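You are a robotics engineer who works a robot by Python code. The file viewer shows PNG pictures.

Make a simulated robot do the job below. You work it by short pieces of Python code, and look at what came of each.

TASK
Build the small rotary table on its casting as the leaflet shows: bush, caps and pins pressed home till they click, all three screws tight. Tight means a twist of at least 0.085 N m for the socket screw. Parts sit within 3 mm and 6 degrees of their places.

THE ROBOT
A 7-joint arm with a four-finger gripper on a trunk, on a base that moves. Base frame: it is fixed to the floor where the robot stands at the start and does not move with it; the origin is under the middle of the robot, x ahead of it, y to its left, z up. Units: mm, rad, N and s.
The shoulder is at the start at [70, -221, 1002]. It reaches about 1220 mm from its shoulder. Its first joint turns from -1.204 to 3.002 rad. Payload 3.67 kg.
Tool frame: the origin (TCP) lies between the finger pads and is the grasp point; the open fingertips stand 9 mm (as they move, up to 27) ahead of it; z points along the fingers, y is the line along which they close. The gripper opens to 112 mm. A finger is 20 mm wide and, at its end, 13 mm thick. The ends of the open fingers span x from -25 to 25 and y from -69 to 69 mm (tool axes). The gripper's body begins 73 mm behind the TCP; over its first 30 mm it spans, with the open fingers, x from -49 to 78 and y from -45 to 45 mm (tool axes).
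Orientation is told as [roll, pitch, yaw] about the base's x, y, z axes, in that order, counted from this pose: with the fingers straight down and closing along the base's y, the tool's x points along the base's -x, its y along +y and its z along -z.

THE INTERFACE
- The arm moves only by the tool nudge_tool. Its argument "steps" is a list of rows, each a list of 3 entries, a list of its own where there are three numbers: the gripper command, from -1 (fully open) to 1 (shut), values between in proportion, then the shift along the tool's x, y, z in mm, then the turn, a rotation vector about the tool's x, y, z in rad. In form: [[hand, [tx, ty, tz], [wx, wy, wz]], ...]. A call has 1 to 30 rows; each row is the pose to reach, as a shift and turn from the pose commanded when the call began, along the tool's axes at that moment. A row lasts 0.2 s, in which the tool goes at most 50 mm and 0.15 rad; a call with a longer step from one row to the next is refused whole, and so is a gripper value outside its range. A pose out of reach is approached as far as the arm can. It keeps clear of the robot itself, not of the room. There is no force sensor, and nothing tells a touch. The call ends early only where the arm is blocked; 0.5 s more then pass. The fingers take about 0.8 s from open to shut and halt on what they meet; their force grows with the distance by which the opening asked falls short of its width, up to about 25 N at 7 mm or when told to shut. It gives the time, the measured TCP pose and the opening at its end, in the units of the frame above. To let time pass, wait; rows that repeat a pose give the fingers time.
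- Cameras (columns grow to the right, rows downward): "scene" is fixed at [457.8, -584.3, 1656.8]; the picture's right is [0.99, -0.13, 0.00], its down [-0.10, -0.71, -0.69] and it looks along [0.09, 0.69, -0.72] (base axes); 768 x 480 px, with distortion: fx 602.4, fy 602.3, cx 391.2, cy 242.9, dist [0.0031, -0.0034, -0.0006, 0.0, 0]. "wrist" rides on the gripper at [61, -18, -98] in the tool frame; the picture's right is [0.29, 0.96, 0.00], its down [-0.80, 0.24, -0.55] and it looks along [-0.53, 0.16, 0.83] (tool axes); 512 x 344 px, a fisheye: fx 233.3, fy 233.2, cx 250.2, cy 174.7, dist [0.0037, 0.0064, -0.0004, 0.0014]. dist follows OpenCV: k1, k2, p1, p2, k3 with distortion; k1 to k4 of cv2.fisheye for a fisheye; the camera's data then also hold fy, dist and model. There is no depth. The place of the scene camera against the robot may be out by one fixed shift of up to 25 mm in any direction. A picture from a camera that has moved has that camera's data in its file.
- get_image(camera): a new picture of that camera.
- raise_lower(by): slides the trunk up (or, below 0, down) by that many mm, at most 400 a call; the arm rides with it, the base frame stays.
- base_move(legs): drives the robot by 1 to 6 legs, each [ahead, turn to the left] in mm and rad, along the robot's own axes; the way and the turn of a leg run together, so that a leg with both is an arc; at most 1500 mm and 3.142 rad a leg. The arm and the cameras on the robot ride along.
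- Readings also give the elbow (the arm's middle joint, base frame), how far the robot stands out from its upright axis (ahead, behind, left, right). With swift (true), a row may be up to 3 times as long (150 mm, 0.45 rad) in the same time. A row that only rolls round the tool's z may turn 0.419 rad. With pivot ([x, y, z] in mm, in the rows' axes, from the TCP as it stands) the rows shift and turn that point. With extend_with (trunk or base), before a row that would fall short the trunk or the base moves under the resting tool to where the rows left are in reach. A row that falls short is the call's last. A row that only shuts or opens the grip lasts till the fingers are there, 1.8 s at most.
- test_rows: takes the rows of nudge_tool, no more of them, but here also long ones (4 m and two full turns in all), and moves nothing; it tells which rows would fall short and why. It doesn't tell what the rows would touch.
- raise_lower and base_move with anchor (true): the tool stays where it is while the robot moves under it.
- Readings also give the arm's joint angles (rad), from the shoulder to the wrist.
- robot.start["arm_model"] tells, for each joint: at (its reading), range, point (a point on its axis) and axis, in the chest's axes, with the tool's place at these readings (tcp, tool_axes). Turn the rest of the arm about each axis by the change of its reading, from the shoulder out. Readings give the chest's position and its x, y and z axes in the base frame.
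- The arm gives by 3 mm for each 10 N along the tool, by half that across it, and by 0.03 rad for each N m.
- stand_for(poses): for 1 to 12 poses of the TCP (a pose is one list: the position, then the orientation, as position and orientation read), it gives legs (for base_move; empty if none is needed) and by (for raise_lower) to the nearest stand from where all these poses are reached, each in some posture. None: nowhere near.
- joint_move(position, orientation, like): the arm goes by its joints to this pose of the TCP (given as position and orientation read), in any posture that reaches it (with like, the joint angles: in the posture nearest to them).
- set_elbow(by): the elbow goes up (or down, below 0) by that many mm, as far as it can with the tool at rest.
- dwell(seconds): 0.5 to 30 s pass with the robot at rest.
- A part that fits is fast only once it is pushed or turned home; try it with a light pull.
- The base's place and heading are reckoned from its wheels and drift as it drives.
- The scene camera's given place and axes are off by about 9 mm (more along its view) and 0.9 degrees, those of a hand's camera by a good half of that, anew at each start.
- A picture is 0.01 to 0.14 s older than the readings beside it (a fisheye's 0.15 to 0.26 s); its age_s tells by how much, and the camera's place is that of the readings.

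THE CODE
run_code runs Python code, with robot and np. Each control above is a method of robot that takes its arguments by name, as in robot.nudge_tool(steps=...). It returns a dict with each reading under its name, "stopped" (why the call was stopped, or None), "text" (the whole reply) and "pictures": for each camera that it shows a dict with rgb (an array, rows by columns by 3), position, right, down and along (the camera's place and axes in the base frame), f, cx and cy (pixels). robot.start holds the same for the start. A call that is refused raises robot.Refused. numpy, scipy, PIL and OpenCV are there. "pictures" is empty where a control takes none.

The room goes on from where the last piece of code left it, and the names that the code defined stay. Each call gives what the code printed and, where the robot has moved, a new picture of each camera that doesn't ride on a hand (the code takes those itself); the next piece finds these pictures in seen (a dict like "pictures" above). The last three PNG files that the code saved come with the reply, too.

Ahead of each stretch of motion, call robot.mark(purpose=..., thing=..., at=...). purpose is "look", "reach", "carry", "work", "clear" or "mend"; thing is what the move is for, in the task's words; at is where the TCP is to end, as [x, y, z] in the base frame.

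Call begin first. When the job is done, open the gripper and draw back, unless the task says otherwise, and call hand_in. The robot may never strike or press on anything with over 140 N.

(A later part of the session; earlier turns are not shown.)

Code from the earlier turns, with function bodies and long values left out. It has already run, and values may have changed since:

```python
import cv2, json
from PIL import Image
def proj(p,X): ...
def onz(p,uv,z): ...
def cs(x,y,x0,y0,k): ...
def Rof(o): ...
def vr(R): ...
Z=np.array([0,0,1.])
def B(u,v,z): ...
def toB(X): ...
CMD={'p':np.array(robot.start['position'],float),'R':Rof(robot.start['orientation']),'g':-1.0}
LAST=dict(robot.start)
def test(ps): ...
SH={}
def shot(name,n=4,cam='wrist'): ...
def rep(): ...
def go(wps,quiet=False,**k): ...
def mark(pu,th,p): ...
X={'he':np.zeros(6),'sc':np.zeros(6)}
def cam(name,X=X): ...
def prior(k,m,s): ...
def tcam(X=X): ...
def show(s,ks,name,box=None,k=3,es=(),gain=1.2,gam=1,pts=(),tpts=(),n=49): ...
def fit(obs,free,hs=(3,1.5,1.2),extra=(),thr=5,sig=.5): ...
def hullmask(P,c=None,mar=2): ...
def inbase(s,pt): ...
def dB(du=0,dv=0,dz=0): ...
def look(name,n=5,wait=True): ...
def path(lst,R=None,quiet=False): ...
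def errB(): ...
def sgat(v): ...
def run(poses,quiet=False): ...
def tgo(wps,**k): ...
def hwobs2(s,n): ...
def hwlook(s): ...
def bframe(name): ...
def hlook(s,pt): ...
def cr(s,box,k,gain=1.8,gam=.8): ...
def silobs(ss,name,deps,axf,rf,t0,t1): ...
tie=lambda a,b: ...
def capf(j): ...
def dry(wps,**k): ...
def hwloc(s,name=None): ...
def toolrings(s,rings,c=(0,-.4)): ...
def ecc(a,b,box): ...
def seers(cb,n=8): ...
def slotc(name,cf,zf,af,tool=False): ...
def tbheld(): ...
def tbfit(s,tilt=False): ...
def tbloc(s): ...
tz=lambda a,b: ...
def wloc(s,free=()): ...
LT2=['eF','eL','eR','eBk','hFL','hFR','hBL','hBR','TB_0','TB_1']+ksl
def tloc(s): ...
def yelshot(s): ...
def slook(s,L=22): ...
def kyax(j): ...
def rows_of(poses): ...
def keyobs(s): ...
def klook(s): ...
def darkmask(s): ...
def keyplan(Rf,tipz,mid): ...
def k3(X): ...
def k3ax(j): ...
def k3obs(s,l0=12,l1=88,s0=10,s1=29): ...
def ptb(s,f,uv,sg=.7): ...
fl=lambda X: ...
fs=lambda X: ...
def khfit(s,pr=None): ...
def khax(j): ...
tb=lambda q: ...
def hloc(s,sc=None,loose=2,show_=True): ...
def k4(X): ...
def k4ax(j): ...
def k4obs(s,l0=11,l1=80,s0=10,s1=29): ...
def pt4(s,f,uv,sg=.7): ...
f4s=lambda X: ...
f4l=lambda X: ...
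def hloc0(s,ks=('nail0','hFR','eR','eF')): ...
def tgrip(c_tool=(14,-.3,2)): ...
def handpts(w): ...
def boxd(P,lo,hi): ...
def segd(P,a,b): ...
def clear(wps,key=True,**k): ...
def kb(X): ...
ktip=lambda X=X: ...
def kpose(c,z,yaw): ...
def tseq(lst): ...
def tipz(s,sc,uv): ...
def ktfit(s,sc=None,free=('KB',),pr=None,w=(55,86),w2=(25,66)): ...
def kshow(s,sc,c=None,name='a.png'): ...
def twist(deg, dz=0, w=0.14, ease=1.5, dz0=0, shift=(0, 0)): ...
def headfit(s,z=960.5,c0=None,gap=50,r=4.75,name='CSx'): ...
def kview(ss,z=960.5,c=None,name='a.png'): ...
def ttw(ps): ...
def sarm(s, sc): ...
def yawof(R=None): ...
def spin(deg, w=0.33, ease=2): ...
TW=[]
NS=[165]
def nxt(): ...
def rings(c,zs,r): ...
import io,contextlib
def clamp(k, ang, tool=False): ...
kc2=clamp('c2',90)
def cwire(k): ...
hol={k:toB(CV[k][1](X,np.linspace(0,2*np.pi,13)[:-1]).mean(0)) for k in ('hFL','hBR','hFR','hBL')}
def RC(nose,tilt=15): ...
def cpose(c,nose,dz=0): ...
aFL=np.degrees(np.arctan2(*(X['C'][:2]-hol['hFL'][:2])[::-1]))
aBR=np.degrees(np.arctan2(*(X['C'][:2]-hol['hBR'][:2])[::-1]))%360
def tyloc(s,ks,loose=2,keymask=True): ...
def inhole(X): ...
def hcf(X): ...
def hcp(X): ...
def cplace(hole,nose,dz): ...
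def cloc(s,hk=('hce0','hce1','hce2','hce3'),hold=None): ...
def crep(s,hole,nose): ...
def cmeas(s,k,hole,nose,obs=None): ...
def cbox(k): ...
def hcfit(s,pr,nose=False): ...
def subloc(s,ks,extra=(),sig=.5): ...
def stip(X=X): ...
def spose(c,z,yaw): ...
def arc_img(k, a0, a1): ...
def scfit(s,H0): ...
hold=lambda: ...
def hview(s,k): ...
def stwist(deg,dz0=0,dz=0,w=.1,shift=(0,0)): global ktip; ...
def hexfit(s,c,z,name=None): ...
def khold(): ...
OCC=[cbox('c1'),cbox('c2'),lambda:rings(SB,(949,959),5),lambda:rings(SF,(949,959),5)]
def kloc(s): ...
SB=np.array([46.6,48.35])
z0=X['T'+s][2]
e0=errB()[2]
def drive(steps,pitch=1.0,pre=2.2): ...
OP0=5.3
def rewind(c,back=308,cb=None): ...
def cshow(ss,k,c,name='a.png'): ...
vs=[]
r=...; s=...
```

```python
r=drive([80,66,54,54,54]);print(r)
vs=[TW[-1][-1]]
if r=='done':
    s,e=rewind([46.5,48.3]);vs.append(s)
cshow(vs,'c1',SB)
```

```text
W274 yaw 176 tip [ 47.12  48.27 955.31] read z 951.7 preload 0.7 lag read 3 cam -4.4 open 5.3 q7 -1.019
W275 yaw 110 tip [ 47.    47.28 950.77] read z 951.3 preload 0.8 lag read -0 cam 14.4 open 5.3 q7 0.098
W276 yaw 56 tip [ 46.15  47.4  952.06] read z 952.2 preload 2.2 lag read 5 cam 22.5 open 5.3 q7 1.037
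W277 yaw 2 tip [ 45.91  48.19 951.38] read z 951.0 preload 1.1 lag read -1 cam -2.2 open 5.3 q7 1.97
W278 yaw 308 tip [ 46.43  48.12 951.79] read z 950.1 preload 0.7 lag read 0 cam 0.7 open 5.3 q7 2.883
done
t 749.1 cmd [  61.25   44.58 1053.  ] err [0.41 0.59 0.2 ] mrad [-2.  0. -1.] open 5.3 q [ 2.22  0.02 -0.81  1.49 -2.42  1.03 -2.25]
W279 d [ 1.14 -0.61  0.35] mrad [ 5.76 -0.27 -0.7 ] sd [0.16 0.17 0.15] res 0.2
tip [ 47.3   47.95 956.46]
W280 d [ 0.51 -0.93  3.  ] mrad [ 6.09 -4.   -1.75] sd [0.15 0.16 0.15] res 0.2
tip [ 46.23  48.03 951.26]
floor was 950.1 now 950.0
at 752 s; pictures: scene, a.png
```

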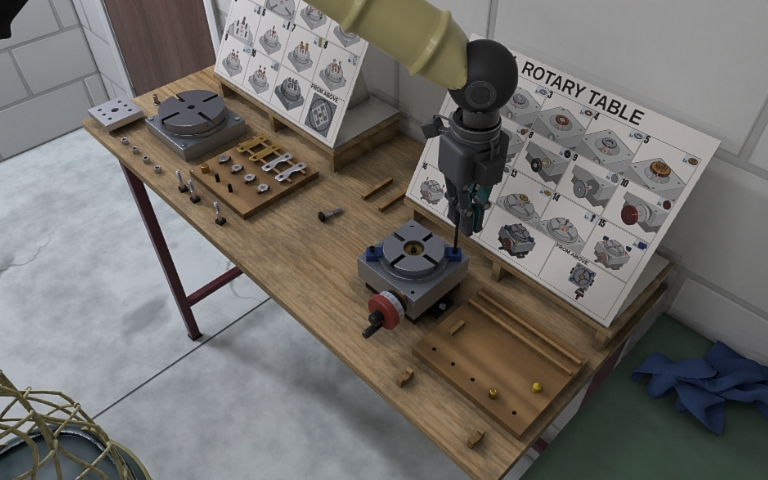

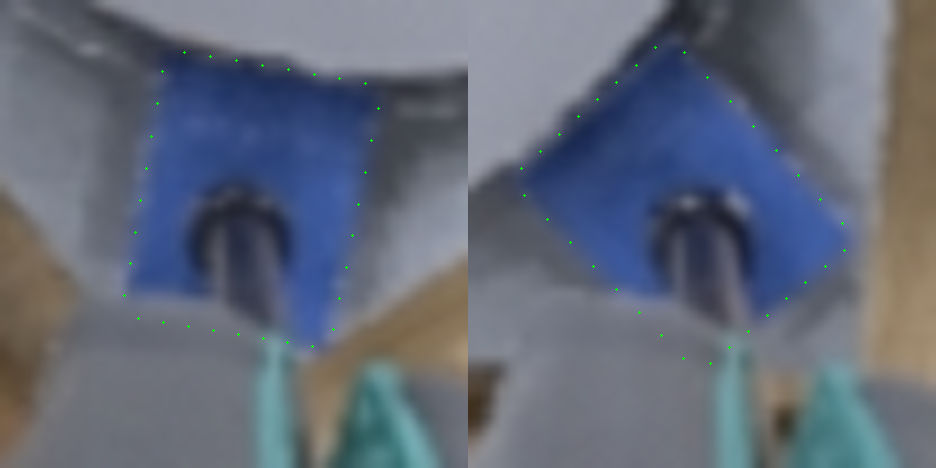

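```python
def chead(s,k,nose,quiet=True):
    hm=SH[s]['hmask'];SH[s]['hmask']=SH[s]['mask']|hullmask(khold(),mar=1)
    c0=np.r_[hol['hBR' if k=='c1' else 'hFL'][:2],948.65];X[k]=c0.copy()
    with contextlib.redirect_stdout(io.StringIO()): es=fit([(s,k+'e0'),(s,k+'e2'),(s,k+'e3')],[k,k+'a'],hs=(2.5,1.5,1.2),thr=4,extra=[prior(k,c0,[.5,.5,.05])])
    SH[s]['hmask']=hm;return X[k+'a'][0]-nose
def finish(k,nose,steps):
    for st in steps:
        r=drive([st]);h=chead(TW[-1][-1],k,nose)-np.degrees(TW[-1][5]*0);print('   clamp heading %.1f'%h)
        if r!='done' or abs(h)>5.5: return r
    return r
print([round(chead(s_,'c1',aBR),1) for s_ in ('W264','W272','W279','W280')])
r=finish('c1',aBR,[38]+[30]*9);print(r)
s=nxt();look(s);kloc(s);rep();print(chead(s,'c1',aBR));cshow([TW[-2][-1],s],'c1',SB)
```

```text
[np.float64(-4.1), np.float64(-4.5), np.float64(-3.0), np.float64(-3.3)]
W281 yaw 218 tip [ 45.6   48.   950.62] read z 950.7 preload 2.8 lag read 3 cam 25.6 open 5.3 q7 -1.684
   clamp heading -1.1
W282 yaw 188 tip [ 46.79  48.87 953.68] read z 950.1 preload 2.0 lag read -0 cam 14.9 open 5.3 q7 -1.215
   clamp heading 0.0
W283 yaw 158 tip [ 46.44  48.7  951.1 ] read z 950.7 preload 2.8 lag read 3 cam 24.5 open 5.3 q7 -0.723
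   clamp heading -3.4
W284 yaw 128 tip [ 45.52  48.78 950.05] read z 949.5 preload 1.4 lag read 3 cam 8.6 open 5.3 q7 -0.211
   clamp heading -0.6
W285 yaw 98 tip [ 46.1   47.11 949.39] read z 950.9 preload 3.2 lag read 0 cam 5.9 open 5.3 q7 0.302
   clamp heading -0.4
W286 yaw 68 tip [ 45.52  48.17 952.21] read z 949.8 preload 1.8 lag read -2 cam 6.6 open 5.3 q7 0.833
   clamp heading 1.4
W287 yaw 38 tip [ 45.42  48.66 951.71] read z 949.5 preload 1.8 lag read 9 cam 15.5 open 5.3 q7 1.346
   clamp heading -0.9
W288 yaw 8 tip [ 45.58  48.33 948.18] read z 950.5 preload 3.1 lag read 21 cam 39.4 open 5.3 q7 1.847
   clamp heading -2.9
load
W289 d [ 0.48 -0.41  3.58] mrad [ 9.   -1.26 12.39] sd [0.15 0.17 0.22] res 0.23
tip [ 46.12  48.84 950.81]
t 763.4 cmd [  42.83   63.64 1044.26] err [-0.65  1.58  3.14] mrad [ 2. -4. 17.] open 5.3 q [ 1.83 -0.2  -1.33  1.46 -1.85  1.42  1.85]
-2.996825745306751
at 763 s; pictures: scene, a.png
```

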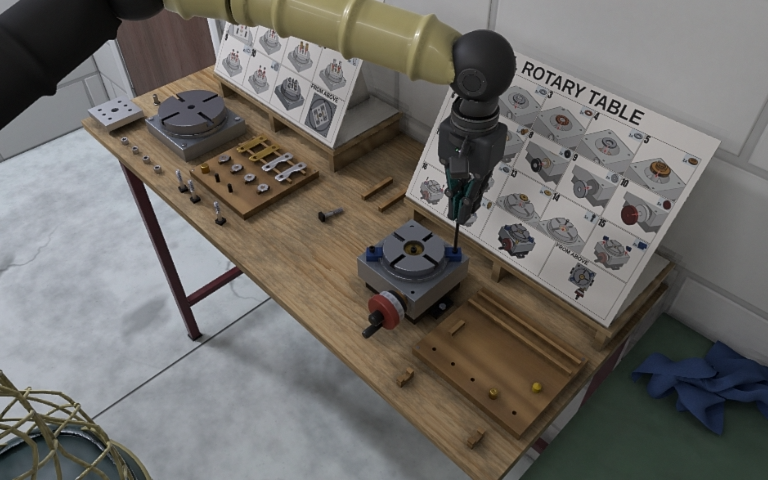

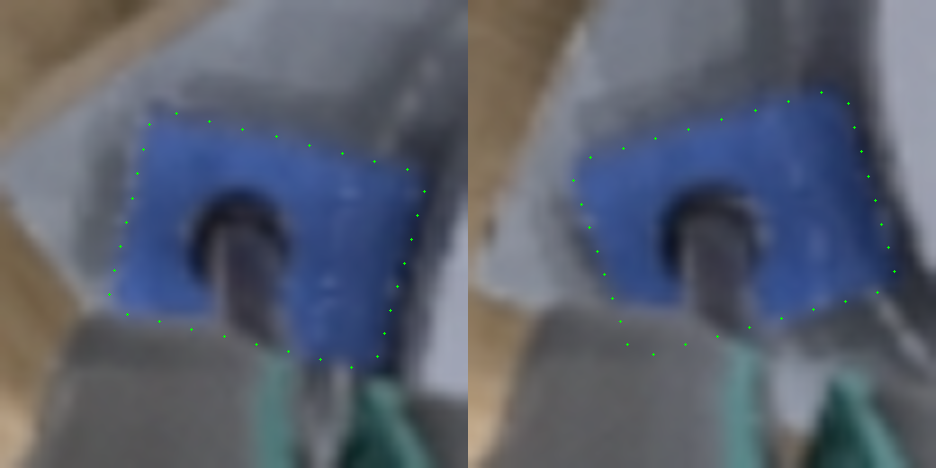

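```python
tc=toB(CMD['p']+CMD['R']@ktip());y=yawof();print(tc,y)
mark('clear','socket screw',dB(0,0,14))
go([kpose(tc[:2],tc[2]+2.6,y+6)+(None,2),kpose(tc[:2],tc[2]+13,y+6)+(None,4)],w=.06,blend=1)
SF=np.array([-47.7,-45.95])
w=[kpose((42,44),974,35),kpose((12,10),976,120),kpose((-16,-22),975,205),kpose(SF+[11,-3],968,275)]
k=dict(v=12,w=.25,ease=2.5);print(dry(w,**k),clear(w,key=False,**k))
mark('carry','hex key',kpose(SF,956,275)[0])
tgo(w,**k)
s=nxt();look(s);shot('S290',10,'scene');es=kloc(s)
e=headfit(s,z=958.5,c0=SF,gap=5,r=4.65);print(chead(s,'c2',aFL))
a=show(s,['CSx','kend']+kc2,None,box=(228,50,288,120),k=13,es=[e],gain=2.2,gam=.7,n=16);b=kshow(s,'S290',name=None)[:,700:];Image.fromarray(np.hstack([a[:840],b])).save('a.png')
```

```text
[ 45.33  48.34 947.36] 7.999999999999915
t 765.7 cmd [  41.24   63.3  1057.26] err [-2.61  1.78  0.14] mrad [-4. -2.  0.] open 5.3 q [ 1.85 -0.2  -1.33  1.46 -1.87  1.43  1.77]
(21, 'every row is in reach') {'bench': (174.2, 0), 'cast': (98.9, 0), 'table': (75.4, 0), 'handle': (138.2, 18), 'tray': (162.0, 0), 'cl1': (85.2, 0), 'cl2': (91.0, 20), 'sc2': (81.0, 20), 'sc1': (74.7, 0), 'hw': (96.0, 20), 'leaf': (66.8, 0)}
t 770.9 cmd [ -21.29  -47.25 1064.9 ] err [-0.32  1.27  0.6 ] mrad [-1. -1.  4.] open 5.3 q [ 2.41 -0.09 -0.7   1.83 -2.47  0.88 -2.58]
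W290 d [1.1  1.4  0.09] mrad [-0.18 -5.14  7.89] sd [0.26 0.28 0.32] res 0.14
tip [-35.09 -47.69 968.02]
W290 head [-46.95 -46.05] [4.6] [0.16 0.14] tip [-35.09 -47.69 968.02]
0.26161408789541696
at 771 s; pictures: scene, a.png
```

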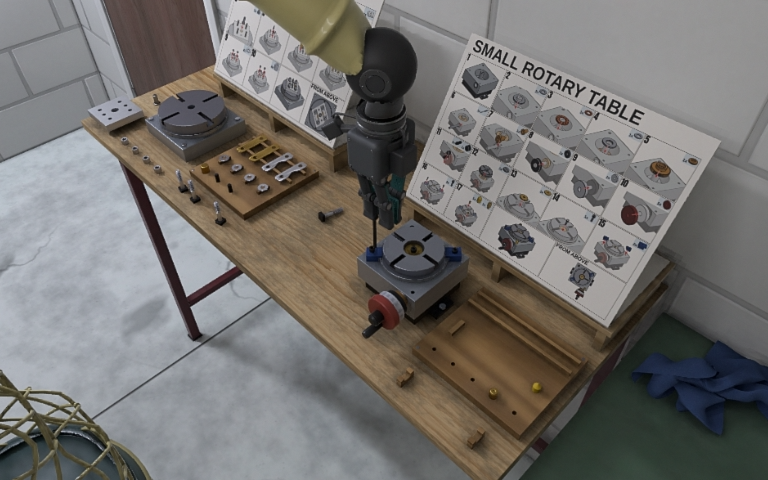

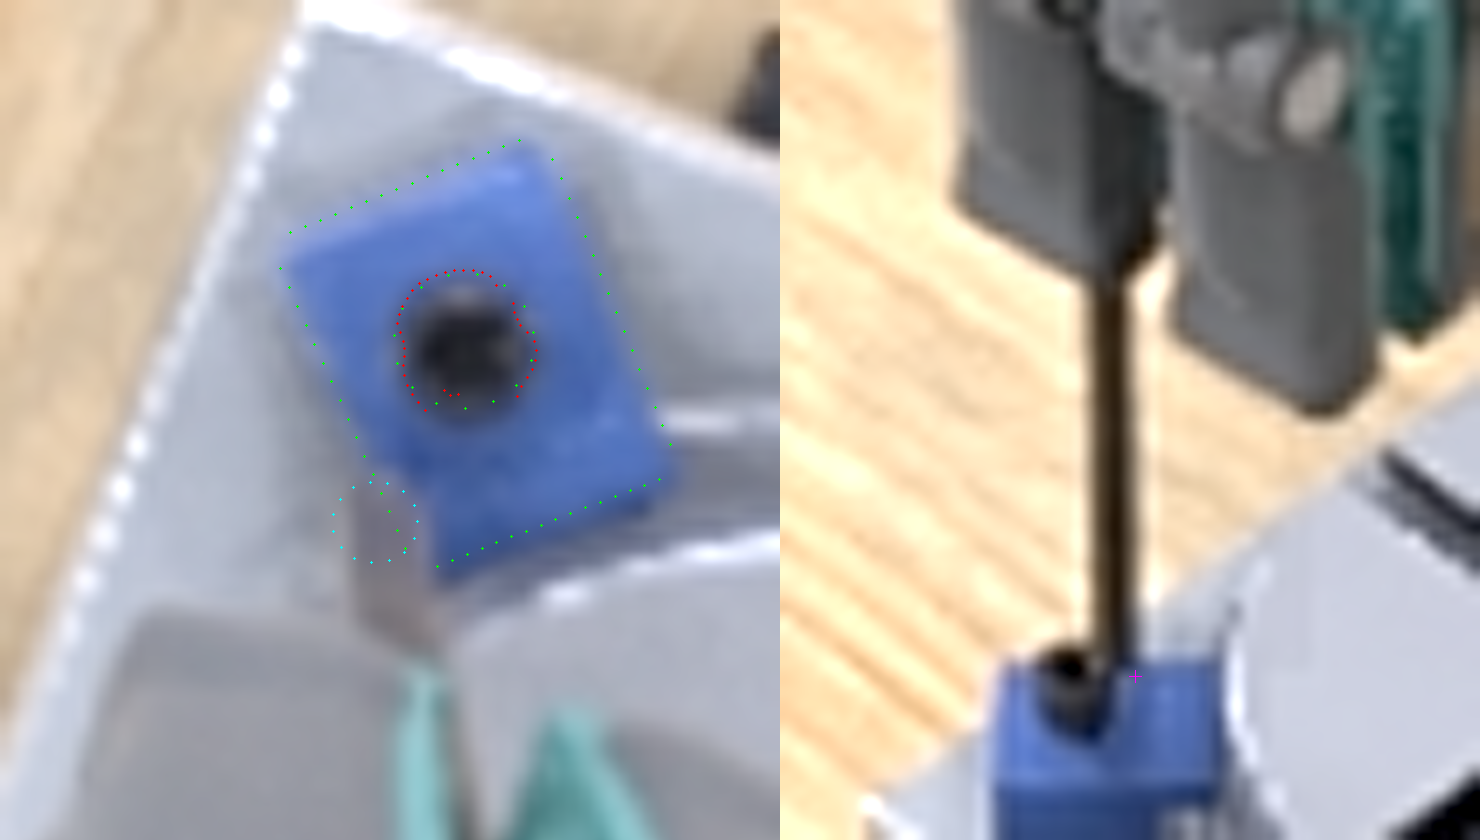

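```python
Image.fromarray(np.hstack([show(s_,['kend'],None,box=(244,76,272,106),k=17,gain=g_,gam=1,n=13) for s_,g_ in (('W257',1.5),('W279',2.2),('W290',1.4))])).save('a.png')
print(toB(onz(cam(s),cs(465,352,228,50,13),958.5)))
```

```text
[-46.27 -45.66 958.5 ]
at 771 s; pictures: a.png
```

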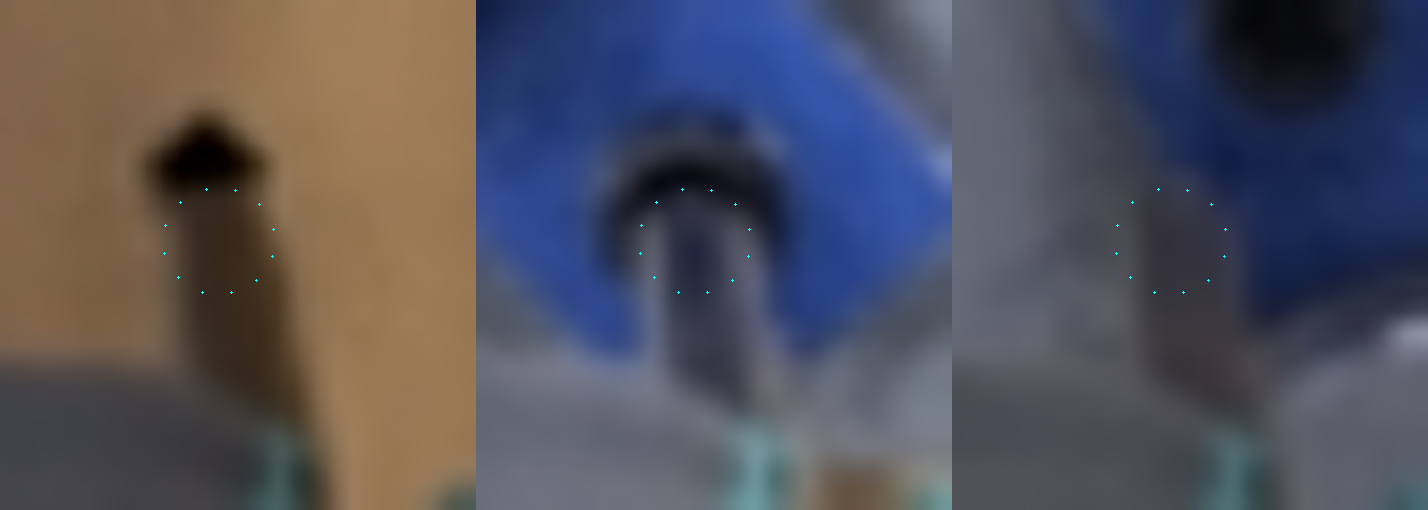

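```python
X['KB'][:2]=(15.7,-.15)
d=np.r_[-46.45,-45.75,960.3]-inbase(s,ktip());print(d)
go([(dB(d[0]*.8,d[1]*.8,-2.5),None,None,5),(dB(*d),None,None,3)],blend=4,ease=2)
X['c2']=np.r_[hol['hFL'][:2],948.65];X['c2a']=np.array([aFL])
s=nxt();look(s);es=kloc(s);kview([s],z=958.5,c=[-46.45,-45.75])
```

```text
[-11.15   1.76  -7.72]
t 772.7 cmd [ -32.44  -45.49 1057.19] err [-0.55  1.03 -0.19] mrad [-5. -1. -1.] open 5.3 q [ 2.41 -0.1  -0.69  1.84 -2.46  0.86 -2.57]
W291 d [-1.25  1.05  0.04] mrad [-1.81  3.34 -7.7 ] sd [0.29 0.3  0.36] res 0.18
tip [-49.65 -46.01 960.38]
at 773 s; pictures: scene, a.png
```

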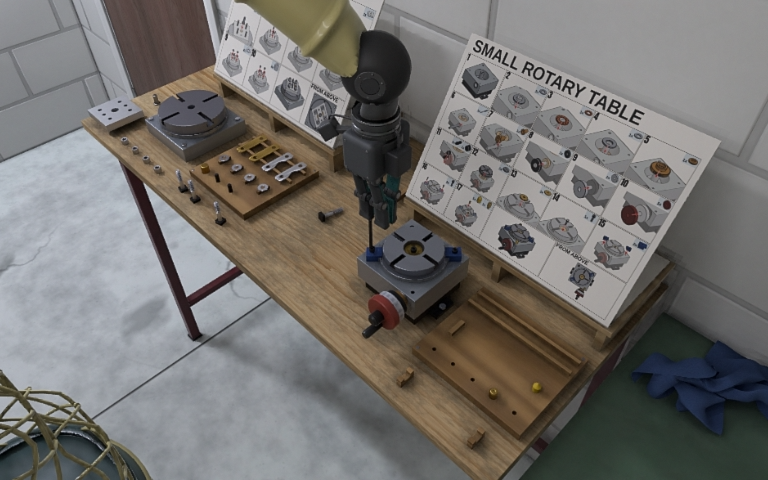

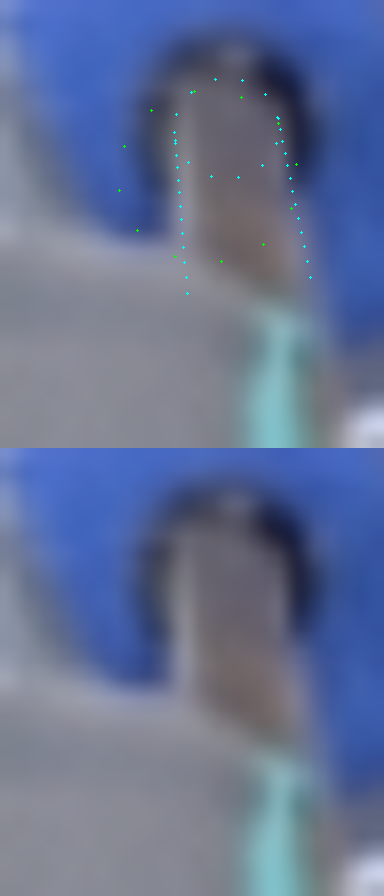

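```python
import inspect
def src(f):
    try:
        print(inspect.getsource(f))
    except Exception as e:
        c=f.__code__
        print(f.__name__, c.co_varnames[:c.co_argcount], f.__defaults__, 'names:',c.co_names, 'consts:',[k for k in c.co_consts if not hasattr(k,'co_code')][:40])
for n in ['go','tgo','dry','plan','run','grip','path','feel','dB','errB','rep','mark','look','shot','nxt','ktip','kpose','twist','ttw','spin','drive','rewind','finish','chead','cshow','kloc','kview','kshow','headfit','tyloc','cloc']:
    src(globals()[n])
```

```text
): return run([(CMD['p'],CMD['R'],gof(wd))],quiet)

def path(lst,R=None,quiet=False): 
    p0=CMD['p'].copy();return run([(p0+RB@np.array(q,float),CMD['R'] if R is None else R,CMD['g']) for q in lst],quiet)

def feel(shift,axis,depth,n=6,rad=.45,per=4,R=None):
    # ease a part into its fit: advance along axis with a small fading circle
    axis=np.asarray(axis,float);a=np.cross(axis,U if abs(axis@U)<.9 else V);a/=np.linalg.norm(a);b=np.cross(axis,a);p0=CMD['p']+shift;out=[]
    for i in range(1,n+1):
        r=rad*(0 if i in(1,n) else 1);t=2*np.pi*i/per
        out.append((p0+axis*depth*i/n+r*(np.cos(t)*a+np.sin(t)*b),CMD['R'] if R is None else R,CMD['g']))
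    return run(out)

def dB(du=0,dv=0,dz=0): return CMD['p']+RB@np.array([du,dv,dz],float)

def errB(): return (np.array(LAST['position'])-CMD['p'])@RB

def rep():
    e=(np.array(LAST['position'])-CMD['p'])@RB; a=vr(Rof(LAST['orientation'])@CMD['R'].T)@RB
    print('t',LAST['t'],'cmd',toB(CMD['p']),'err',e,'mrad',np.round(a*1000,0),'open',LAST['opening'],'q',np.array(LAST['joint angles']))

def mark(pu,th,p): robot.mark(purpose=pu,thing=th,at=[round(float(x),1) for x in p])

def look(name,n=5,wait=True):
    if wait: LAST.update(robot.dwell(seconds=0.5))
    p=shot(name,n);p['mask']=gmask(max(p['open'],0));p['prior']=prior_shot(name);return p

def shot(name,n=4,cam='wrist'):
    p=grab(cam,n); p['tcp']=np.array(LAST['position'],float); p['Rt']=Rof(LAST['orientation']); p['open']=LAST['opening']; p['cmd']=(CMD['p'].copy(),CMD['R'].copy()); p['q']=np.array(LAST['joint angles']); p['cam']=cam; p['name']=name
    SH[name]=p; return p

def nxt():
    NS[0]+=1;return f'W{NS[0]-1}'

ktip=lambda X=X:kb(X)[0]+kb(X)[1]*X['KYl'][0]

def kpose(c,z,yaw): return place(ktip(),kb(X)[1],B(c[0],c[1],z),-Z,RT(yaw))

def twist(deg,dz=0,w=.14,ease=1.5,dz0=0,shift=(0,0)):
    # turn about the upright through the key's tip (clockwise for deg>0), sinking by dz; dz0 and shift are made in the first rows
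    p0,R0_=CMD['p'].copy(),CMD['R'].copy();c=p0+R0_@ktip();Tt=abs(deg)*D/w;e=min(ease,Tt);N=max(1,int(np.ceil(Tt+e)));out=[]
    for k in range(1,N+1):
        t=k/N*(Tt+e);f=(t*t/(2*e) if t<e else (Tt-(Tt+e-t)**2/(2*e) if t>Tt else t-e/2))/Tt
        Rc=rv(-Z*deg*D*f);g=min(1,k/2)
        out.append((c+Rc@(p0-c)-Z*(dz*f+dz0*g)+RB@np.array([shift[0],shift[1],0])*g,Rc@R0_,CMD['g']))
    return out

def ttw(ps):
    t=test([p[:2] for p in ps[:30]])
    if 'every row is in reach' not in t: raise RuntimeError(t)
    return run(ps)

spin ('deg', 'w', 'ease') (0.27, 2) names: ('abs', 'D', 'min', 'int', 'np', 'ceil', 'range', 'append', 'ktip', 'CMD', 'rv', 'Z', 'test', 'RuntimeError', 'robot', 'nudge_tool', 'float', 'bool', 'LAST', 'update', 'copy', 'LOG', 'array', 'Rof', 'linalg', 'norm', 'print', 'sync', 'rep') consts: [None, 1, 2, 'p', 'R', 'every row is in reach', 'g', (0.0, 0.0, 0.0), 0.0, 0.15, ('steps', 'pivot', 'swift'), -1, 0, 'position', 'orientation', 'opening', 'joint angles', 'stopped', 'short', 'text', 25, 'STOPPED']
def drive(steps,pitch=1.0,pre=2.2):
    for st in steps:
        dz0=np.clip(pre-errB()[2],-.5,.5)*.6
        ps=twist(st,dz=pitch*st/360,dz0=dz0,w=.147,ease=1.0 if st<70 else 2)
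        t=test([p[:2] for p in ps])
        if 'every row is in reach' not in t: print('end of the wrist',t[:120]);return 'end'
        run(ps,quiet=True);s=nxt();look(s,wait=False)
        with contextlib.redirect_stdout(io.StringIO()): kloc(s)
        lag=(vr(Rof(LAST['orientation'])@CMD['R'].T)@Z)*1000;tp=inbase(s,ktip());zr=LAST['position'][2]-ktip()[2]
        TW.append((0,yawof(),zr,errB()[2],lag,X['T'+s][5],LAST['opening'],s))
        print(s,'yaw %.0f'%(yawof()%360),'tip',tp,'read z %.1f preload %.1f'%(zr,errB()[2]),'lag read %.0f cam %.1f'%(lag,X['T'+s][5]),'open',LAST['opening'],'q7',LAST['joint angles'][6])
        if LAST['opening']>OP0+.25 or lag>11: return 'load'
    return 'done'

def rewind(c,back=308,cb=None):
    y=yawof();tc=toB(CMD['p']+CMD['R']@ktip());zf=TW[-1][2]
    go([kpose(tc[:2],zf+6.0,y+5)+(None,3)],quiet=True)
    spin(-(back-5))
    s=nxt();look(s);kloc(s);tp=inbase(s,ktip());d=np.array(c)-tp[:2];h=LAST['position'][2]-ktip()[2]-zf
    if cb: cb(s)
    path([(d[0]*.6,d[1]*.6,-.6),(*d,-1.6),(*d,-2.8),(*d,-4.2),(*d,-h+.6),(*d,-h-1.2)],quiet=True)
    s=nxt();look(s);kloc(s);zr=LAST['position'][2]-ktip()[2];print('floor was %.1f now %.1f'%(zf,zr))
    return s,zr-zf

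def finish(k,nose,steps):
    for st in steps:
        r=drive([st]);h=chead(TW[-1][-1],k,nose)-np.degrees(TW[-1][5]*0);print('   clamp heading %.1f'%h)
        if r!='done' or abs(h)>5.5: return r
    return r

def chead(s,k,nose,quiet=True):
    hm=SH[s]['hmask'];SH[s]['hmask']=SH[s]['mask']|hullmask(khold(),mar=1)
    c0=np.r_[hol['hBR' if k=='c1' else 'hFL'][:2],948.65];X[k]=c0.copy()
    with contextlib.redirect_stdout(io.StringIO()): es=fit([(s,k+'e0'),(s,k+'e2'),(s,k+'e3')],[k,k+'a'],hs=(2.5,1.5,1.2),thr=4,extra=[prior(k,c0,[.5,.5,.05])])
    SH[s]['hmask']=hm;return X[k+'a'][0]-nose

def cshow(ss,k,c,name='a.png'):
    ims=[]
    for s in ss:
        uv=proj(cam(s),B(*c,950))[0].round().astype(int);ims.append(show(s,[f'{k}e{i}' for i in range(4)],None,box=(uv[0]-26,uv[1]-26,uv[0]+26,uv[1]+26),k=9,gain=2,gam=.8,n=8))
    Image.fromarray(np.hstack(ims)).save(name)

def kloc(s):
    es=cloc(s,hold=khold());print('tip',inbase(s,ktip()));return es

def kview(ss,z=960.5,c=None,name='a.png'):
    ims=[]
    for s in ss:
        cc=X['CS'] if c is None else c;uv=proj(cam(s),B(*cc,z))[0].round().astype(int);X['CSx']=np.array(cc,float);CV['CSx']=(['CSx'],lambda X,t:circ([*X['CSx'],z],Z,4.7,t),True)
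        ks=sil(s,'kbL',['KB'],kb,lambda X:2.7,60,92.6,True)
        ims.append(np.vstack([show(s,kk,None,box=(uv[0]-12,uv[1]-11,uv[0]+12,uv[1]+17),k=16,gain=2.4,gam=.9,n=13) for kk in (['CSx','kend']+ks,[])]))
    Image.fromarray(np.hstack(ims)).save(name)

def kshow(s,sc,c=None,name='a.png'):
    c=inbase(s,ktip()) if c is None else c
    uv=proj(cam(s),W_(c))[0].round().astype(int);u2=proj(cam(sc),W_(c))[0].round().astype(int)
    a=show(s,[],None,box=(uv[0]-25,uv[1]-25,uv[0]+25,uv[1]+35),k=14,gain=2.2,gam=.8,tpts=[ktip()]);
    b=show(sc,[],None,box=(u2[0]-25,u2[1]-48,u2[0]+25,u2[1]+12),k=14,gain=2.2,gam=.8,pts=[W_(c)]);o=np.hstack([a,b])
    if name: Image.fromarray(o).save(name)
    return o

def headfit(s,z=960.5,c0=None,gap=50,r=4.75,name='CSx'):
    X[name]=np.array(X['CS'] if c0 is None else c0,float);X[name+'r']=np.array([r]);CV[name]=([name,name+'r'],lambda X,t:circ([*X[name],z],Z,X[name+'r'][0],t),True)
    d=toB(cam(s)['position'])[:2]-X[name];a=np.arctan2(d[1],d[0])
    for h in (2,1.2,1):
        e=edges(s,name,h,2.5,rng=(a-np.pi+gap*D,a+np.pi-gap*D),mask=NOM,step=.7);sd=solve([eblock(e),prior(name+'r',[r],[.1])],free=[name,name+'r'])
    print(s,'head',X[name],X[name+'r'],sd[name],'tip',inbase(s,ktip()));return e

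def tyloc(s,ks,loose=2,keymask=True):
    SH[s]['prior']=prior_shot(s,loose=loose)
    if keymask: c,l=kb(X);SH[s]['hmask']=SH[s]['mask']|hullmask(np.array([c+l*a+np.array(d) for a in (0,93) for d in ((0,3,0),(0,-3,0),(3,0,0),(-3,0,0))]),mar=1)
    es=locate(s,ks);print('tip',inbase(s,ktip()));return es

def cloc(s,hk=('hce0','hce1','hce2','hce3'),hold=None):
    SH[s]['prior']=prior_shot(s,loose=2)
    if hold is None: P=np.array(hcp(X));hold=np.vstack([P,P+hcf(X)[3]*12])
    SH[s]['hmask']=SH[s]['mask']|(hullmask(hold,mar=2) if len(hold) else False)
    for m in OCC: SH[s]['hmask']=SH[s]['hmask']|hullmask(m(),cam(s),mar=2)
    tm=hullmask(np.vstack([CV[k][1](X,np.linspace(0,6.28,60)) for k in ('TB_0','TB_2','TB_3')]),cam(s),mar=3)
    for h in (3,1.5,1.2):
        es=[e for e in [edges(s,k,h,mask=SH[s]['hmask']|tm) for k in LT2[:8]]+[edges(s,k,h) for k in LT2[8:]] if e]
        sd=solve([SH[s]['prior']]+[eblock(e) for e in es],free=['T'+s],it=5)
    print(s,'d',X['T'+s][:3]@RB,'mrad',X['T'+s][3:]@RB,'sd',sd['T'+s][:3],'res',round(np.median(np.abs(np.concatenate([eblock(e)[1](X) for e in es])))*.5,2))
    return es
at 773 s; pictures: none, as the robot has not moved
```

```python
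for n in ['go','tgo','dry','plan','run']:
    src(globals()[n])
print(LT2); print(OCC); print(TW[-8:])
print(NS, X['T'+'W291'], inbase('W291',ktip()))
kview(['W291'],z=958.5,c=(-47.7,-45.9))
```

```text
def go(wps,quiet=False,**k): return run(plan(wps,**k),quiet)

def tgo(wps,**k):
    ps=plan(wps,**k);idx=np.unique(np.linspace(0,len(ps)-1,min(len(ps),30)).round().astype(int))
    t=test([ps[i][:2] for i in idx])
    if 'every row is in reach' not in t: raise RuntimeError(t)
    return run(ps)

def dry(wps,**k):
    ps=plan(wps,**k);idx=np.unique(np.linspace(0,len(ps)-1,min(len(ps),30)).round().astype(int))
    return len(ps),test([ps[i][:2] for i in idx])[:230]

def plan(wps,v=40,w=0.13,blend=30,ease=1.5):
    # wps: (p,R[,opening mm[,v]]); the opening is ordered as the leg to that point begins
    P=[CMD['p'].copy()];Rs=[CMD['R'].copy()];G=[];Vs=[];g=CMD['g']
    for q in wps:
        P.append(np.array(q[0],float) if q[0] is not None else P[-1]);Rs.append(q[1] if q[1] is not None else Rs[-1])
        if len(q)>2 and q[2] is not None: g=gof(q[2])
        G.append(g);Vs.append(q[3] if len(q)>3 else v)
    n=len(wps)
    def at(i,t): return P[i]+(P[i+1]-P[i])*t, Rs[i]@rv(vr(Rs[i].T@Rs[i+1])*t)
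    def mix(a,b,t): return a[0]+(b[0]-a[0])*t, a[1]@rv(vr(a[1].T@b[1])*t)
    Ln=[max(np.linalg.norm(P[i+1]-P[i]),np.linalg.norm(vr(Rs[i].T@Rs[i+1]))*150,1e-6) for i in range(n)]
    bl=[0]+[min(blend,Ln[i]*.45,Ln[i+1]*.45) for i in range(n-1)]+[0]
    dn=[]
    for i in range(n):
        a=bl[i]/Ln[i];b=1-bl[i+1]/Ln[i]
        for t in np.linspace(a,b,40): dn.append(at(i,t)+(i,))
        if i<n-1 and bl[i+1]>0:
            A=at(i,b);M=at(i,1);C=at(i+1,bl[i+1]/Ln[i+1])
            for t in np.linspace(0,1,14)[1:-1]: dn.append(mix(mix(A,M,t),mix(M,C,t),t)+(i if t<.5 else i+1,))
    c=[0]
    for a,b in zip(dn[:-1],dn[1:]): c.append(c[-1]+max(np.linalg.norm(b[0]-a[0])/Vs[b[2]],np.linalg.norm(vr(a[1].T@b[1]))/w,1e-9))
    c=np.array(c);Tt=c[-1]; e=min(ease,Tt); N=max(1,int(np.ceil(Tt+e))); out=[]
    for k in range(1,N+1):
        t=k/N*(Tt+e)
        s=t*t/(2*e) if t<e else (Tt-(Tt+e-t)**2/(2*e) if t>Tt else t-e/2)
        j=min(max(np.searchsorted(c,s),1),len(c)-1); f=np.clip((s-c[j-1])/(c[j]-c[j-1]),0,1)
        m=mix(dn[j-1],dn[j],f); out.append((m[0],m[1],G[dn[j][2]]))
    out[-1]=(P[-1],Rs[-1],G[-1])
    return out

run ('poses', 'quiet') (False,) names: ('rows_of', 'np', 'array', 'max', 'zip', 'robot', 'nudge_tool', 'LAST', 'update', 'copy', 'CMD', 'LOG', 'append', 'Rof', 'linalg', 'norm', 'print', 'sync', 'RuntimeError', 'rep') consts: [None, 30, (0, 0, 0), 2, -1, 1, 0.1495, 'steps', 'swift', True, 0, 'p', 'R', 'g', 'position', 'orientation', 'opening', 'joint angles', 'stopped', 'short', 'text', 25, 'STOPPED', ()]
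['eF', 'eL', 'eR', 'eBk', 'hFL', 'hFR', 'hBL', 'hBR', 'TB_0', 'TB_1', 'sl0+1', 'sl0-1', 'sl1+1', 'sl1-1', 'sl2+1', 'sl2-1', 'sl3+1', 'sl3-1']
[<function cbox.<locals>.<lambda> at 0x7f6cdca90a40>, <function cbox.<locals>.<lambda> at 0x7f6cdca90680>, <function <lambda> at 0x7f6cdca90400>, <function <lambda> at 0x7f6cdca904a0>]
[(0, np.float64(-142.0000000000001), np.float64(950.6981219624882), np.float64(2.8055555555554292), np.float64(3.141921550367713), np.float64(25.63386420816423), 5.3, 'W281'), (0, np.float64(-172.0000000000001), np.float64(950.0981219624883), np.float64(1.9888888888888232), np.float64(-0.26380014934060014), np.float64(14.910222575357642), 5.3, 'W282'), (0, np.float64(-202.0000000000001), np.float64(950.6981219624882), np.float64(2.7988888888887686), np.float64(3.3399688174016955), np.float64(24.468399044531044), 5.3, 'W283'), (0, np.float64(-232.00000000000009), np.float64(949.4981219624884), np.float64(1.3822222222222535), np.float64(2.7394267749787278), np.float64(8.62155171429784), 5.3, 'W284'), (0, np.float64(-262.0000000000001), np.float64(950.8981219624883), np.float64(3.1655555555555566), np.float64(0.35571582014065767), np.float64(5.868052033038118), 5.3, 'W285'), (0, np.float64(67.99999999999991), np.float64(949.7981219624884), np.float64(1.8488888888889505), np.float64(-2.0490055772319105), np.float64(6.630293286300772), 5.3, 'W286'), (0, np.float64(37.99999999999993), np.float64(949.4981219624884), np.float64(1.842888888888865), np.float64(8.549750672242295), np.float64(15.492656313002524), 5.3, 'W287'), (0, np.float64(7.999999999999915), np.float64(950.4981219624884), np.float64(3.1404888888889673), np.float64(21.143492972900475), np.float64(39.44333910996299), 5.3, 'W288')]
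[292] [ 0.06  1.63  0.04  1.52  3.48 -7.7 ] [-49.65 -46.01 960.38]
at 773 s; pictures: a.png
```

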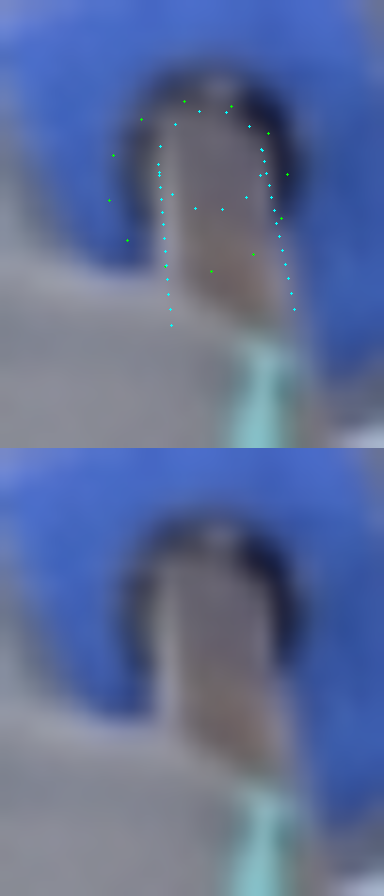

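```python
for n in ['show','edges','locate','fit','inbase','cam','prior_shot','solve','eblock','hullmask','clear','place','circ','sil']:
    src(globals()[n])
show('W291',LT2,'b.png',k=2,gain=1.6)
```

```text
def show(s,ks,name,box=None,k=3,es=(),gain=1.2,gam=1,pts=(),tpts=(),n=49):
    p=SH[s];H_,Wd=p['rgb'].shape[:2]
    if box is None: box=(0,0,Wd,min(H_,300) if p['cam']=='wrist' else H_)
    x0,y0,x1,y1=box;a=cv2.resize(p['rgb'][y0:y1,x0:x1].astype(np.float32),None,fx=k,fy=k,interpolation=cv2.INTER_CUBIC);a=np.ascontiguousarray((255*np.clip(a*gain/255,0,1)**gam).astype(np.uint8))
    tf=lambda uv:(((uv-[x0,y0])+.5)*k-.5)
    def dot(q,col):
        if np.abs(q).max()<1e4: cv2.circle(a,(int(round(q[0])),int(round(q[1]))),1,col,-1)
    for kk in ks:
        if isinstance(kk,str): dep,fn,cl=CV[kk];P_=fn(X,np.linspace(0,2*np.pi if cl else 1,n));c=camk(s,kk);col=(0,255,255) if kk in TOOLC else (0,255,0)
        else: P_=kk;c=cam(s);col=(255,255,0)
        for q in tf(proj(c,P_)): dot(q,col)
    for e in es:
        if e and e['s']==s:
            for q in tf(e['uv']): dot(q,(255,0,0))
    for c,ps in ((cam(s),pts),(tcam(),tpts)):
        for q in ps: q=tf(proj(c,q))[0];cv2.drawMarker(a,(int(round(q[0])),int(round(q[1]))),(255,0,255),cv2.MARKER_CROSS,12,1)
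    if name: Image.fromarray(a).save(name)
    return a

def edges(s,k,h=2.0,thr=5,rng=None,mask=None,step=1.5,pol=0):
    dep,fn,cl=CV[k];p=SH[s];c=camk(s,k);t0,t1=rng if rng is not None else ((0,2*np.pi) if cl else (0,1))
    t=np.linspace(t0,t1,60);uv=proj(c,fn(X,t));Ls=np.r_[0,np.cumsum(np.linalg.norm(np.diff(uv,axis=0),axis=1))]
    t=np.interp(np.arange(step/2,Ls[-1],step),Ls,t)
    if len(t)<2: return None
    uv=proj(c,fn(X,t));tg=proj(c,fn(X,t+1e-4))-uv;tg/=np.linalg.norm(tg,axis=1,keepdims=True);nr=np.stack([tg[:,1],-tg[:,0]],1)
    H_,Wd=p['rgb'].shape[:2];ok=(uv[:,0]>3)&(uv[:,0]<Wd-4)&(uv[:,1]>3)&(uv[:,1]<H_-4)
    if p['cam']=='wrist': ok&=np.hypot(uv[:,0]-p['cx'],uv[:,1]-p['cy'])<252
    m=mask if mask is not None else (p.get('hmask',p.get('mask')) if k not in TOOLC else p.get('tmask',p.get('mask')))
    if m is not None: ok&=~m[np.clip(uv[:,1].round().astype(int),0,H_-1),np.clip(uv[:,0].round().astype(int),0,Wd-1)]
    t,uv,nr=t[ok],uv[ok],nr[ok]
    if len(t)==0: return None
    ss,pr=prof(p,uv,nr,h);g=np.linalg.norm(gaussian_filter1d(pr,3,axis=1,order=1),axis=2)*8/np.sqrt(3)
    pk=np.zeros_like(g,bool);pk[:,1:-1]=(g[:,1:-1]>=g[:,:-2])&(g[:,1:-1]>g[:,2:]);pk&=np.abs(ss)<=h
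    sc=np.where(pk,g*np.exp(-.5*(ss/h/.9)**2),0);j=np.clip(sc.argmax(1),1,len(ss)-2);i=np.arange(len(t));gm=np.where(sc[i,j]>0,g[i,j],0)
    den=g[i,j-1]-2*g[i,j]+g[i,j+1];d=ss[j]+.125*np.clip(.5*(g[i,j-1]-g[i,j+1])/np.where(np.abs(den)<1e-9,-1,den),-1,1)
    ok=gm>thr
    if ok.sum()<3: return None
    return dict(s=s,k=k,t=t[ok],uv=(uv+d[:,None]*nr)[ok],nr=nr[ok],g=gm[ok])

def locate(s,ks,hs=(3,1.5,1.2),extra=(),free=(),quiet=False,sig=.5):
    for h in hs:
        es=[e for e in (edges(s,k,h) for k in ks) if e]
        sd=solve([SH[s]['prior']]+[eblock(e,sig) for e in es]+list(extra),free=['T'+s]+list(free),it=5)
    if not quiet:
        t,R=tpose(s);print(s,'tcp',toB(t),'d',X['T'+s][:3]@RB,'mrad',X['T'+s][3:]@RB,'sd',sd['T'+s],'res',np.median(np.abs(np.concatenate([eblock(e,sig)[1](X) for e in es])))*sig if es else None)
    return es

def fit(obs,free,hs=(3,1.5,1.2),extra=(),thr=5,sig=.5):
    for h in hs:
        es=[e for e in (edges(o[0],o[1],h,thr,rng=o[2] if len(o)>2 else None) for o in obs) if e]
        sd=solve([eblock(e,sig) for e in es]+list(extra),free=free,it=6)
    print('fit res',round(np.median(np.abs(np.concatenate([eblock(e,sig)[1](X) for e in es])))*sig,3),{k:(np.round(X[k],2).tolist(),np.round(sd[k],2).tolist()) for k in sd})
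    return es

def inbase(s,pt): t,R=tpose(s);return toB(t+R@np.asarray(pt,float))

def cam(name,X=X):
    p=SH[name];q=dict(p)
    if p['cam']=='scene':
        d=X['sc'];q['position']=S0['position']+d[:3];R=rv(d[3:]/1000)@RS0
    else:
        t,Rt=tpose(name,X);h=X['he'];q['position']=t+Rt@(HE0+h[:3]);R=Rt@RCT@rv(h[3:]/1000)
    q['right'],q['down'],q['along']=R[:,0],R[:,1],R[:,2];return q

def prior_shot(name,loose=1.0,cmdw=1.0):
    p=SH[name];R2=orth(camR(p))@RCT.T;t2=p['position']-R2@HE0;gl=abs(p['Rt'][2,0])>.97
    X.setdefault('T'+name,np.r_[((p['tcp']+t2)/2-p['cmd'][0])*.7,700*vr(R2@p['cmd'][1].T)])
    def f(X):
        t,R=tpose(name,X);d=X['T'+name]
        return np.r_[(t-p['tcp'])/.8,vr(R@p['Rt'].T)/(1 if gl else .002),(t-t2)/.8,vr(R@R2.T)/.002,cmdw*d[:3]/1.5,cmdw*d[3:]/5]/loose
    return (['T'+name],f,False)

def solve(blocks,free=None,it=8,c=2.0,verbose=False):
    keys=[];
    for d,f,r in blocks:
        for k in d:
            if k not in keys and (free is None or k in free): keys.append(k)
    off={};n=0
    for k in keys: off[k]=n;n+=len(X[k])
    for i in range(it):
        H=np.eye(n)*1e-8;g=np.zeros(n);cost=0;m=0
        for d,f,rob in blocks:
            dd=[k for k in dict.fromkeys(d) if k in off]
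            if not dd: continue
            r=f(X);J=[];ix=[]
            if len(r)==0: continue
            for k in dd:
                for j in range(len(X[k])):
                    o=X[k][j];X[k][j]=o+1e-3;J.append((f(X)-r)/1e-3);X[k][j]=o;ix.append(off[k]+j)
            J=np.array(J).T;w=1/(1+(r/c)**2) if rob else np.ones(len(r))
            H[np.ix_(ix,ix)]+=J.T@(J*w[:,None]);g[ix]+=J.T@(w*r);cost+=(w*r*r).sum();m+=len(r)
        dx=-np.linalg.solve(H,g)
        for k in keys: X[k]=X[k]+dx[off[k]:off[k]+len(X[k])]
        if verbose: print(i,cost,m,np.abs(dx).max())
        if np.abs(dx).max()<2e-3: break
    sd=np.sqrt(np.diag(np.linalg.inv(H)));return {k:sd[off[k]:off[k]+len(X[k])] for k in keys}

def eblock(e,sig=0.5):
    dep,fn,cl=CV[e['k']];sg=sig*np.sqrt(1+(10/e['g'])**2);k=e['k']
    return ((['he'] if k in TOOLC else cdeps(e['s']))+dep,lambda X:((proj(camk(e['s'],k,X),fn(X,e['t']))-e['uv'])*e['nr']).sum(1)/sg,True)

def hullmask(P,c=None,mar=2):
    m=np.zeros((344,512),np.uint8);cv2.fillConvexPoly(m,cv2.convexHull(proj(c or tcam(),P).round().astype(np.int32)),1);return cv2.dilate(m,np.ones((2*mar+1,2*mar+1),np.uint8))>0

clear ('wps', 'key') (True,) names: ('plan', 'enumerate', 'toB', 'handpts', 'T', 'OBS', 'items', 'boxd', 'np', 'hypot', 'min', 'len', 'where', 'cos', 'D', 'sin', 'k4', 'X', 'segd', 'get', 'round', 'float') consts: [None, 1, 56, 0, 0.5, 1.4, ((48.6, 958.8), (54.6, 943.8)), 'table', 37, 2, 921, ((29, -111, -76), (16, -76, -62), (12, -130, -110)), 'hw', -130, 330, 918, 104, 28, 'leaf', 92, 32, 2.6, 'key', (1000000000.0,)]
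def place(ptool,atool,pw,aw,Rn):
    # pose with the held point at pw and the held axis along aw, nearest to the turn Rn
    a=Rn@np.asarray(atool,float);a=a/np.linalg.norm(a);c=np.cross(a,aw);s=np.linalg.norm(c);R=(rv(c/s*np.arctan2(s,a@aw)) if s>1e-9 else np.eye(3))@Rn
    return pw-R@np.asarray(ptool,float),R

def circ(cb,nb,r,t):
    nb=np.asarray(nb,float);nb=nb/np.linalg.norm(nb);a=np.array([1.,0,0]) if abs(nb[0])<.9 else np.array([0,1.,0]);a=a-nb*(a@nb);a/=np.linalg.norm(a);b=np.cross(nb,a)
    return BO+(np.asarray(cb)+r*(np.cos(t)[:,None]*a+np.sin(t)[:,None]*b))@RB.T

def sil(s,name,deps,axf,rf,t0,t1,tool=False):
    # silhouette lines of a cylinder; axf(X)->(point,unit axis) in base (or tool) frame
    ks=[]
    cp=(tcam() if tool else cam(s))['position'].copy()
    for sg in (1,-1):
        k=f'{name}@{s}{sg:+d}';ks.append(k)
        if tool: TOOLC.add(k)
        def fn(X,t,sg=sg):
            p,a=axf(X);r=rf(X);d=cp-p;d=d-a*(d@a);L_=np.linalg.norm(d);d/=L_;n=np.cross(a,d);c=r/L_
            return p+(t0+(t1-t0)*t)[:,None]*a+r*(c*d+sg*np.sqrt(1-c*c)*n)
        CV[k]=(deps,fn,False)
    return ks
at 773 s; pictures: b.png
```

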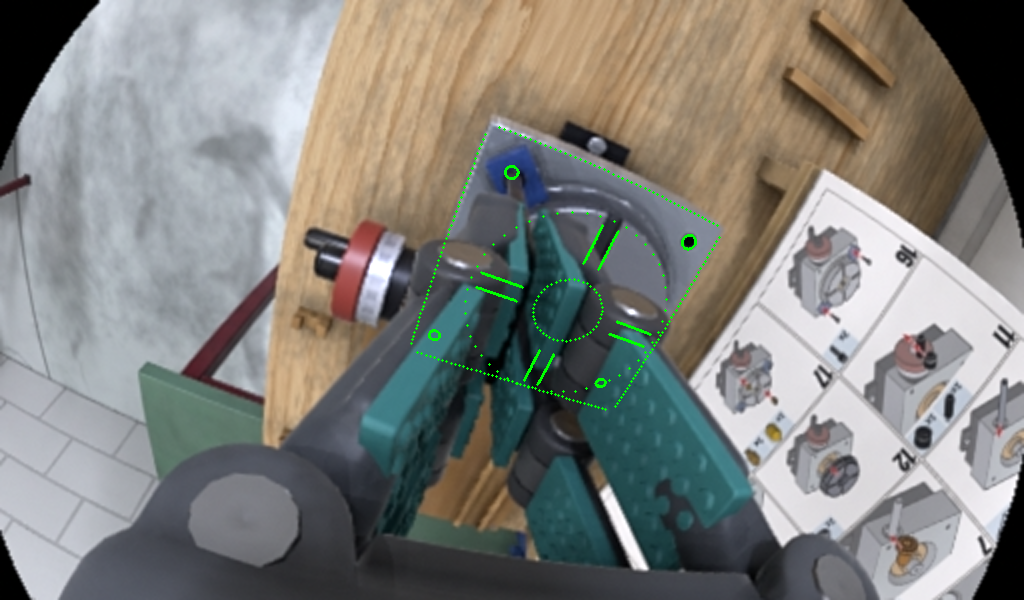

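```python
for t in TW[-22:]: print(t[-1],round(t[1]%360),round(t[2],1),round(t[3],1),round(t[4],1))
uv=proj(tcam(),ktip())[0].round().astype(int);print(uv)
ss=[f'W{i}' for i in range(268,292) if f'W{i}' in SH]
ims=[]
for s in ss:
    a=show(s,[],None,box=(uv[0]-11,uv[1]-11,uv[0]+11,uv[1]+11),k=9,gain=2.4,gam=.9,tpts=[ktip()])
    zr=SH[s]['tcp'][2]-ktip()[2]
    cv2.putText(a,f'{s} {zr:.1f}',(2,14),cv2.FONT_HERSHEY_SIMPLEX,.5,(255,255,0),1);ims.append(a)
while len(ims)%6: ims.append(ims[-1]*0)
Image.fromarray(np.vstack([np.hstack(ims[i:i+6]) for i in range(0,len(ims),6)])).save('a.png')
```

```text
W207 12 952.7 2.0 -4.7
W208 342 952.5 2.0 7.9
W209 312 952.5 2.2 16.5
W262 94 952.6 0.8 -1.8
W263 308 954.1 3.0 4.3
W266 102 951.9 -0.6 1.5
W267 308 952.3 0.6 -1.7
W270 102 952.4 2.5 4.5
W271 308 952.1 2.4 3.3
W274 176 951.7 0.7 3.2
W275 110 951.3 0.8 -0.1
W276 56 952.2 2.2 5.4
W277 2 951.0 1.1 -1.1
W278 308 950.1 0.7 0.3
W281 218 950.7 2.8 3.1
W282 188 950.1 2.0 -0.3
W283 158 950.7 2.8 3.3
W284 128 949.5 1.4 2.7
W285 98 950.9 3.2 0.4
W286 68 949.8 1.8 -2.0
W287 38 949.5 1.8 8.5
W288 8 950.5 3.1 21.1
[257  90]
at 773 s; pictures: a.png
```

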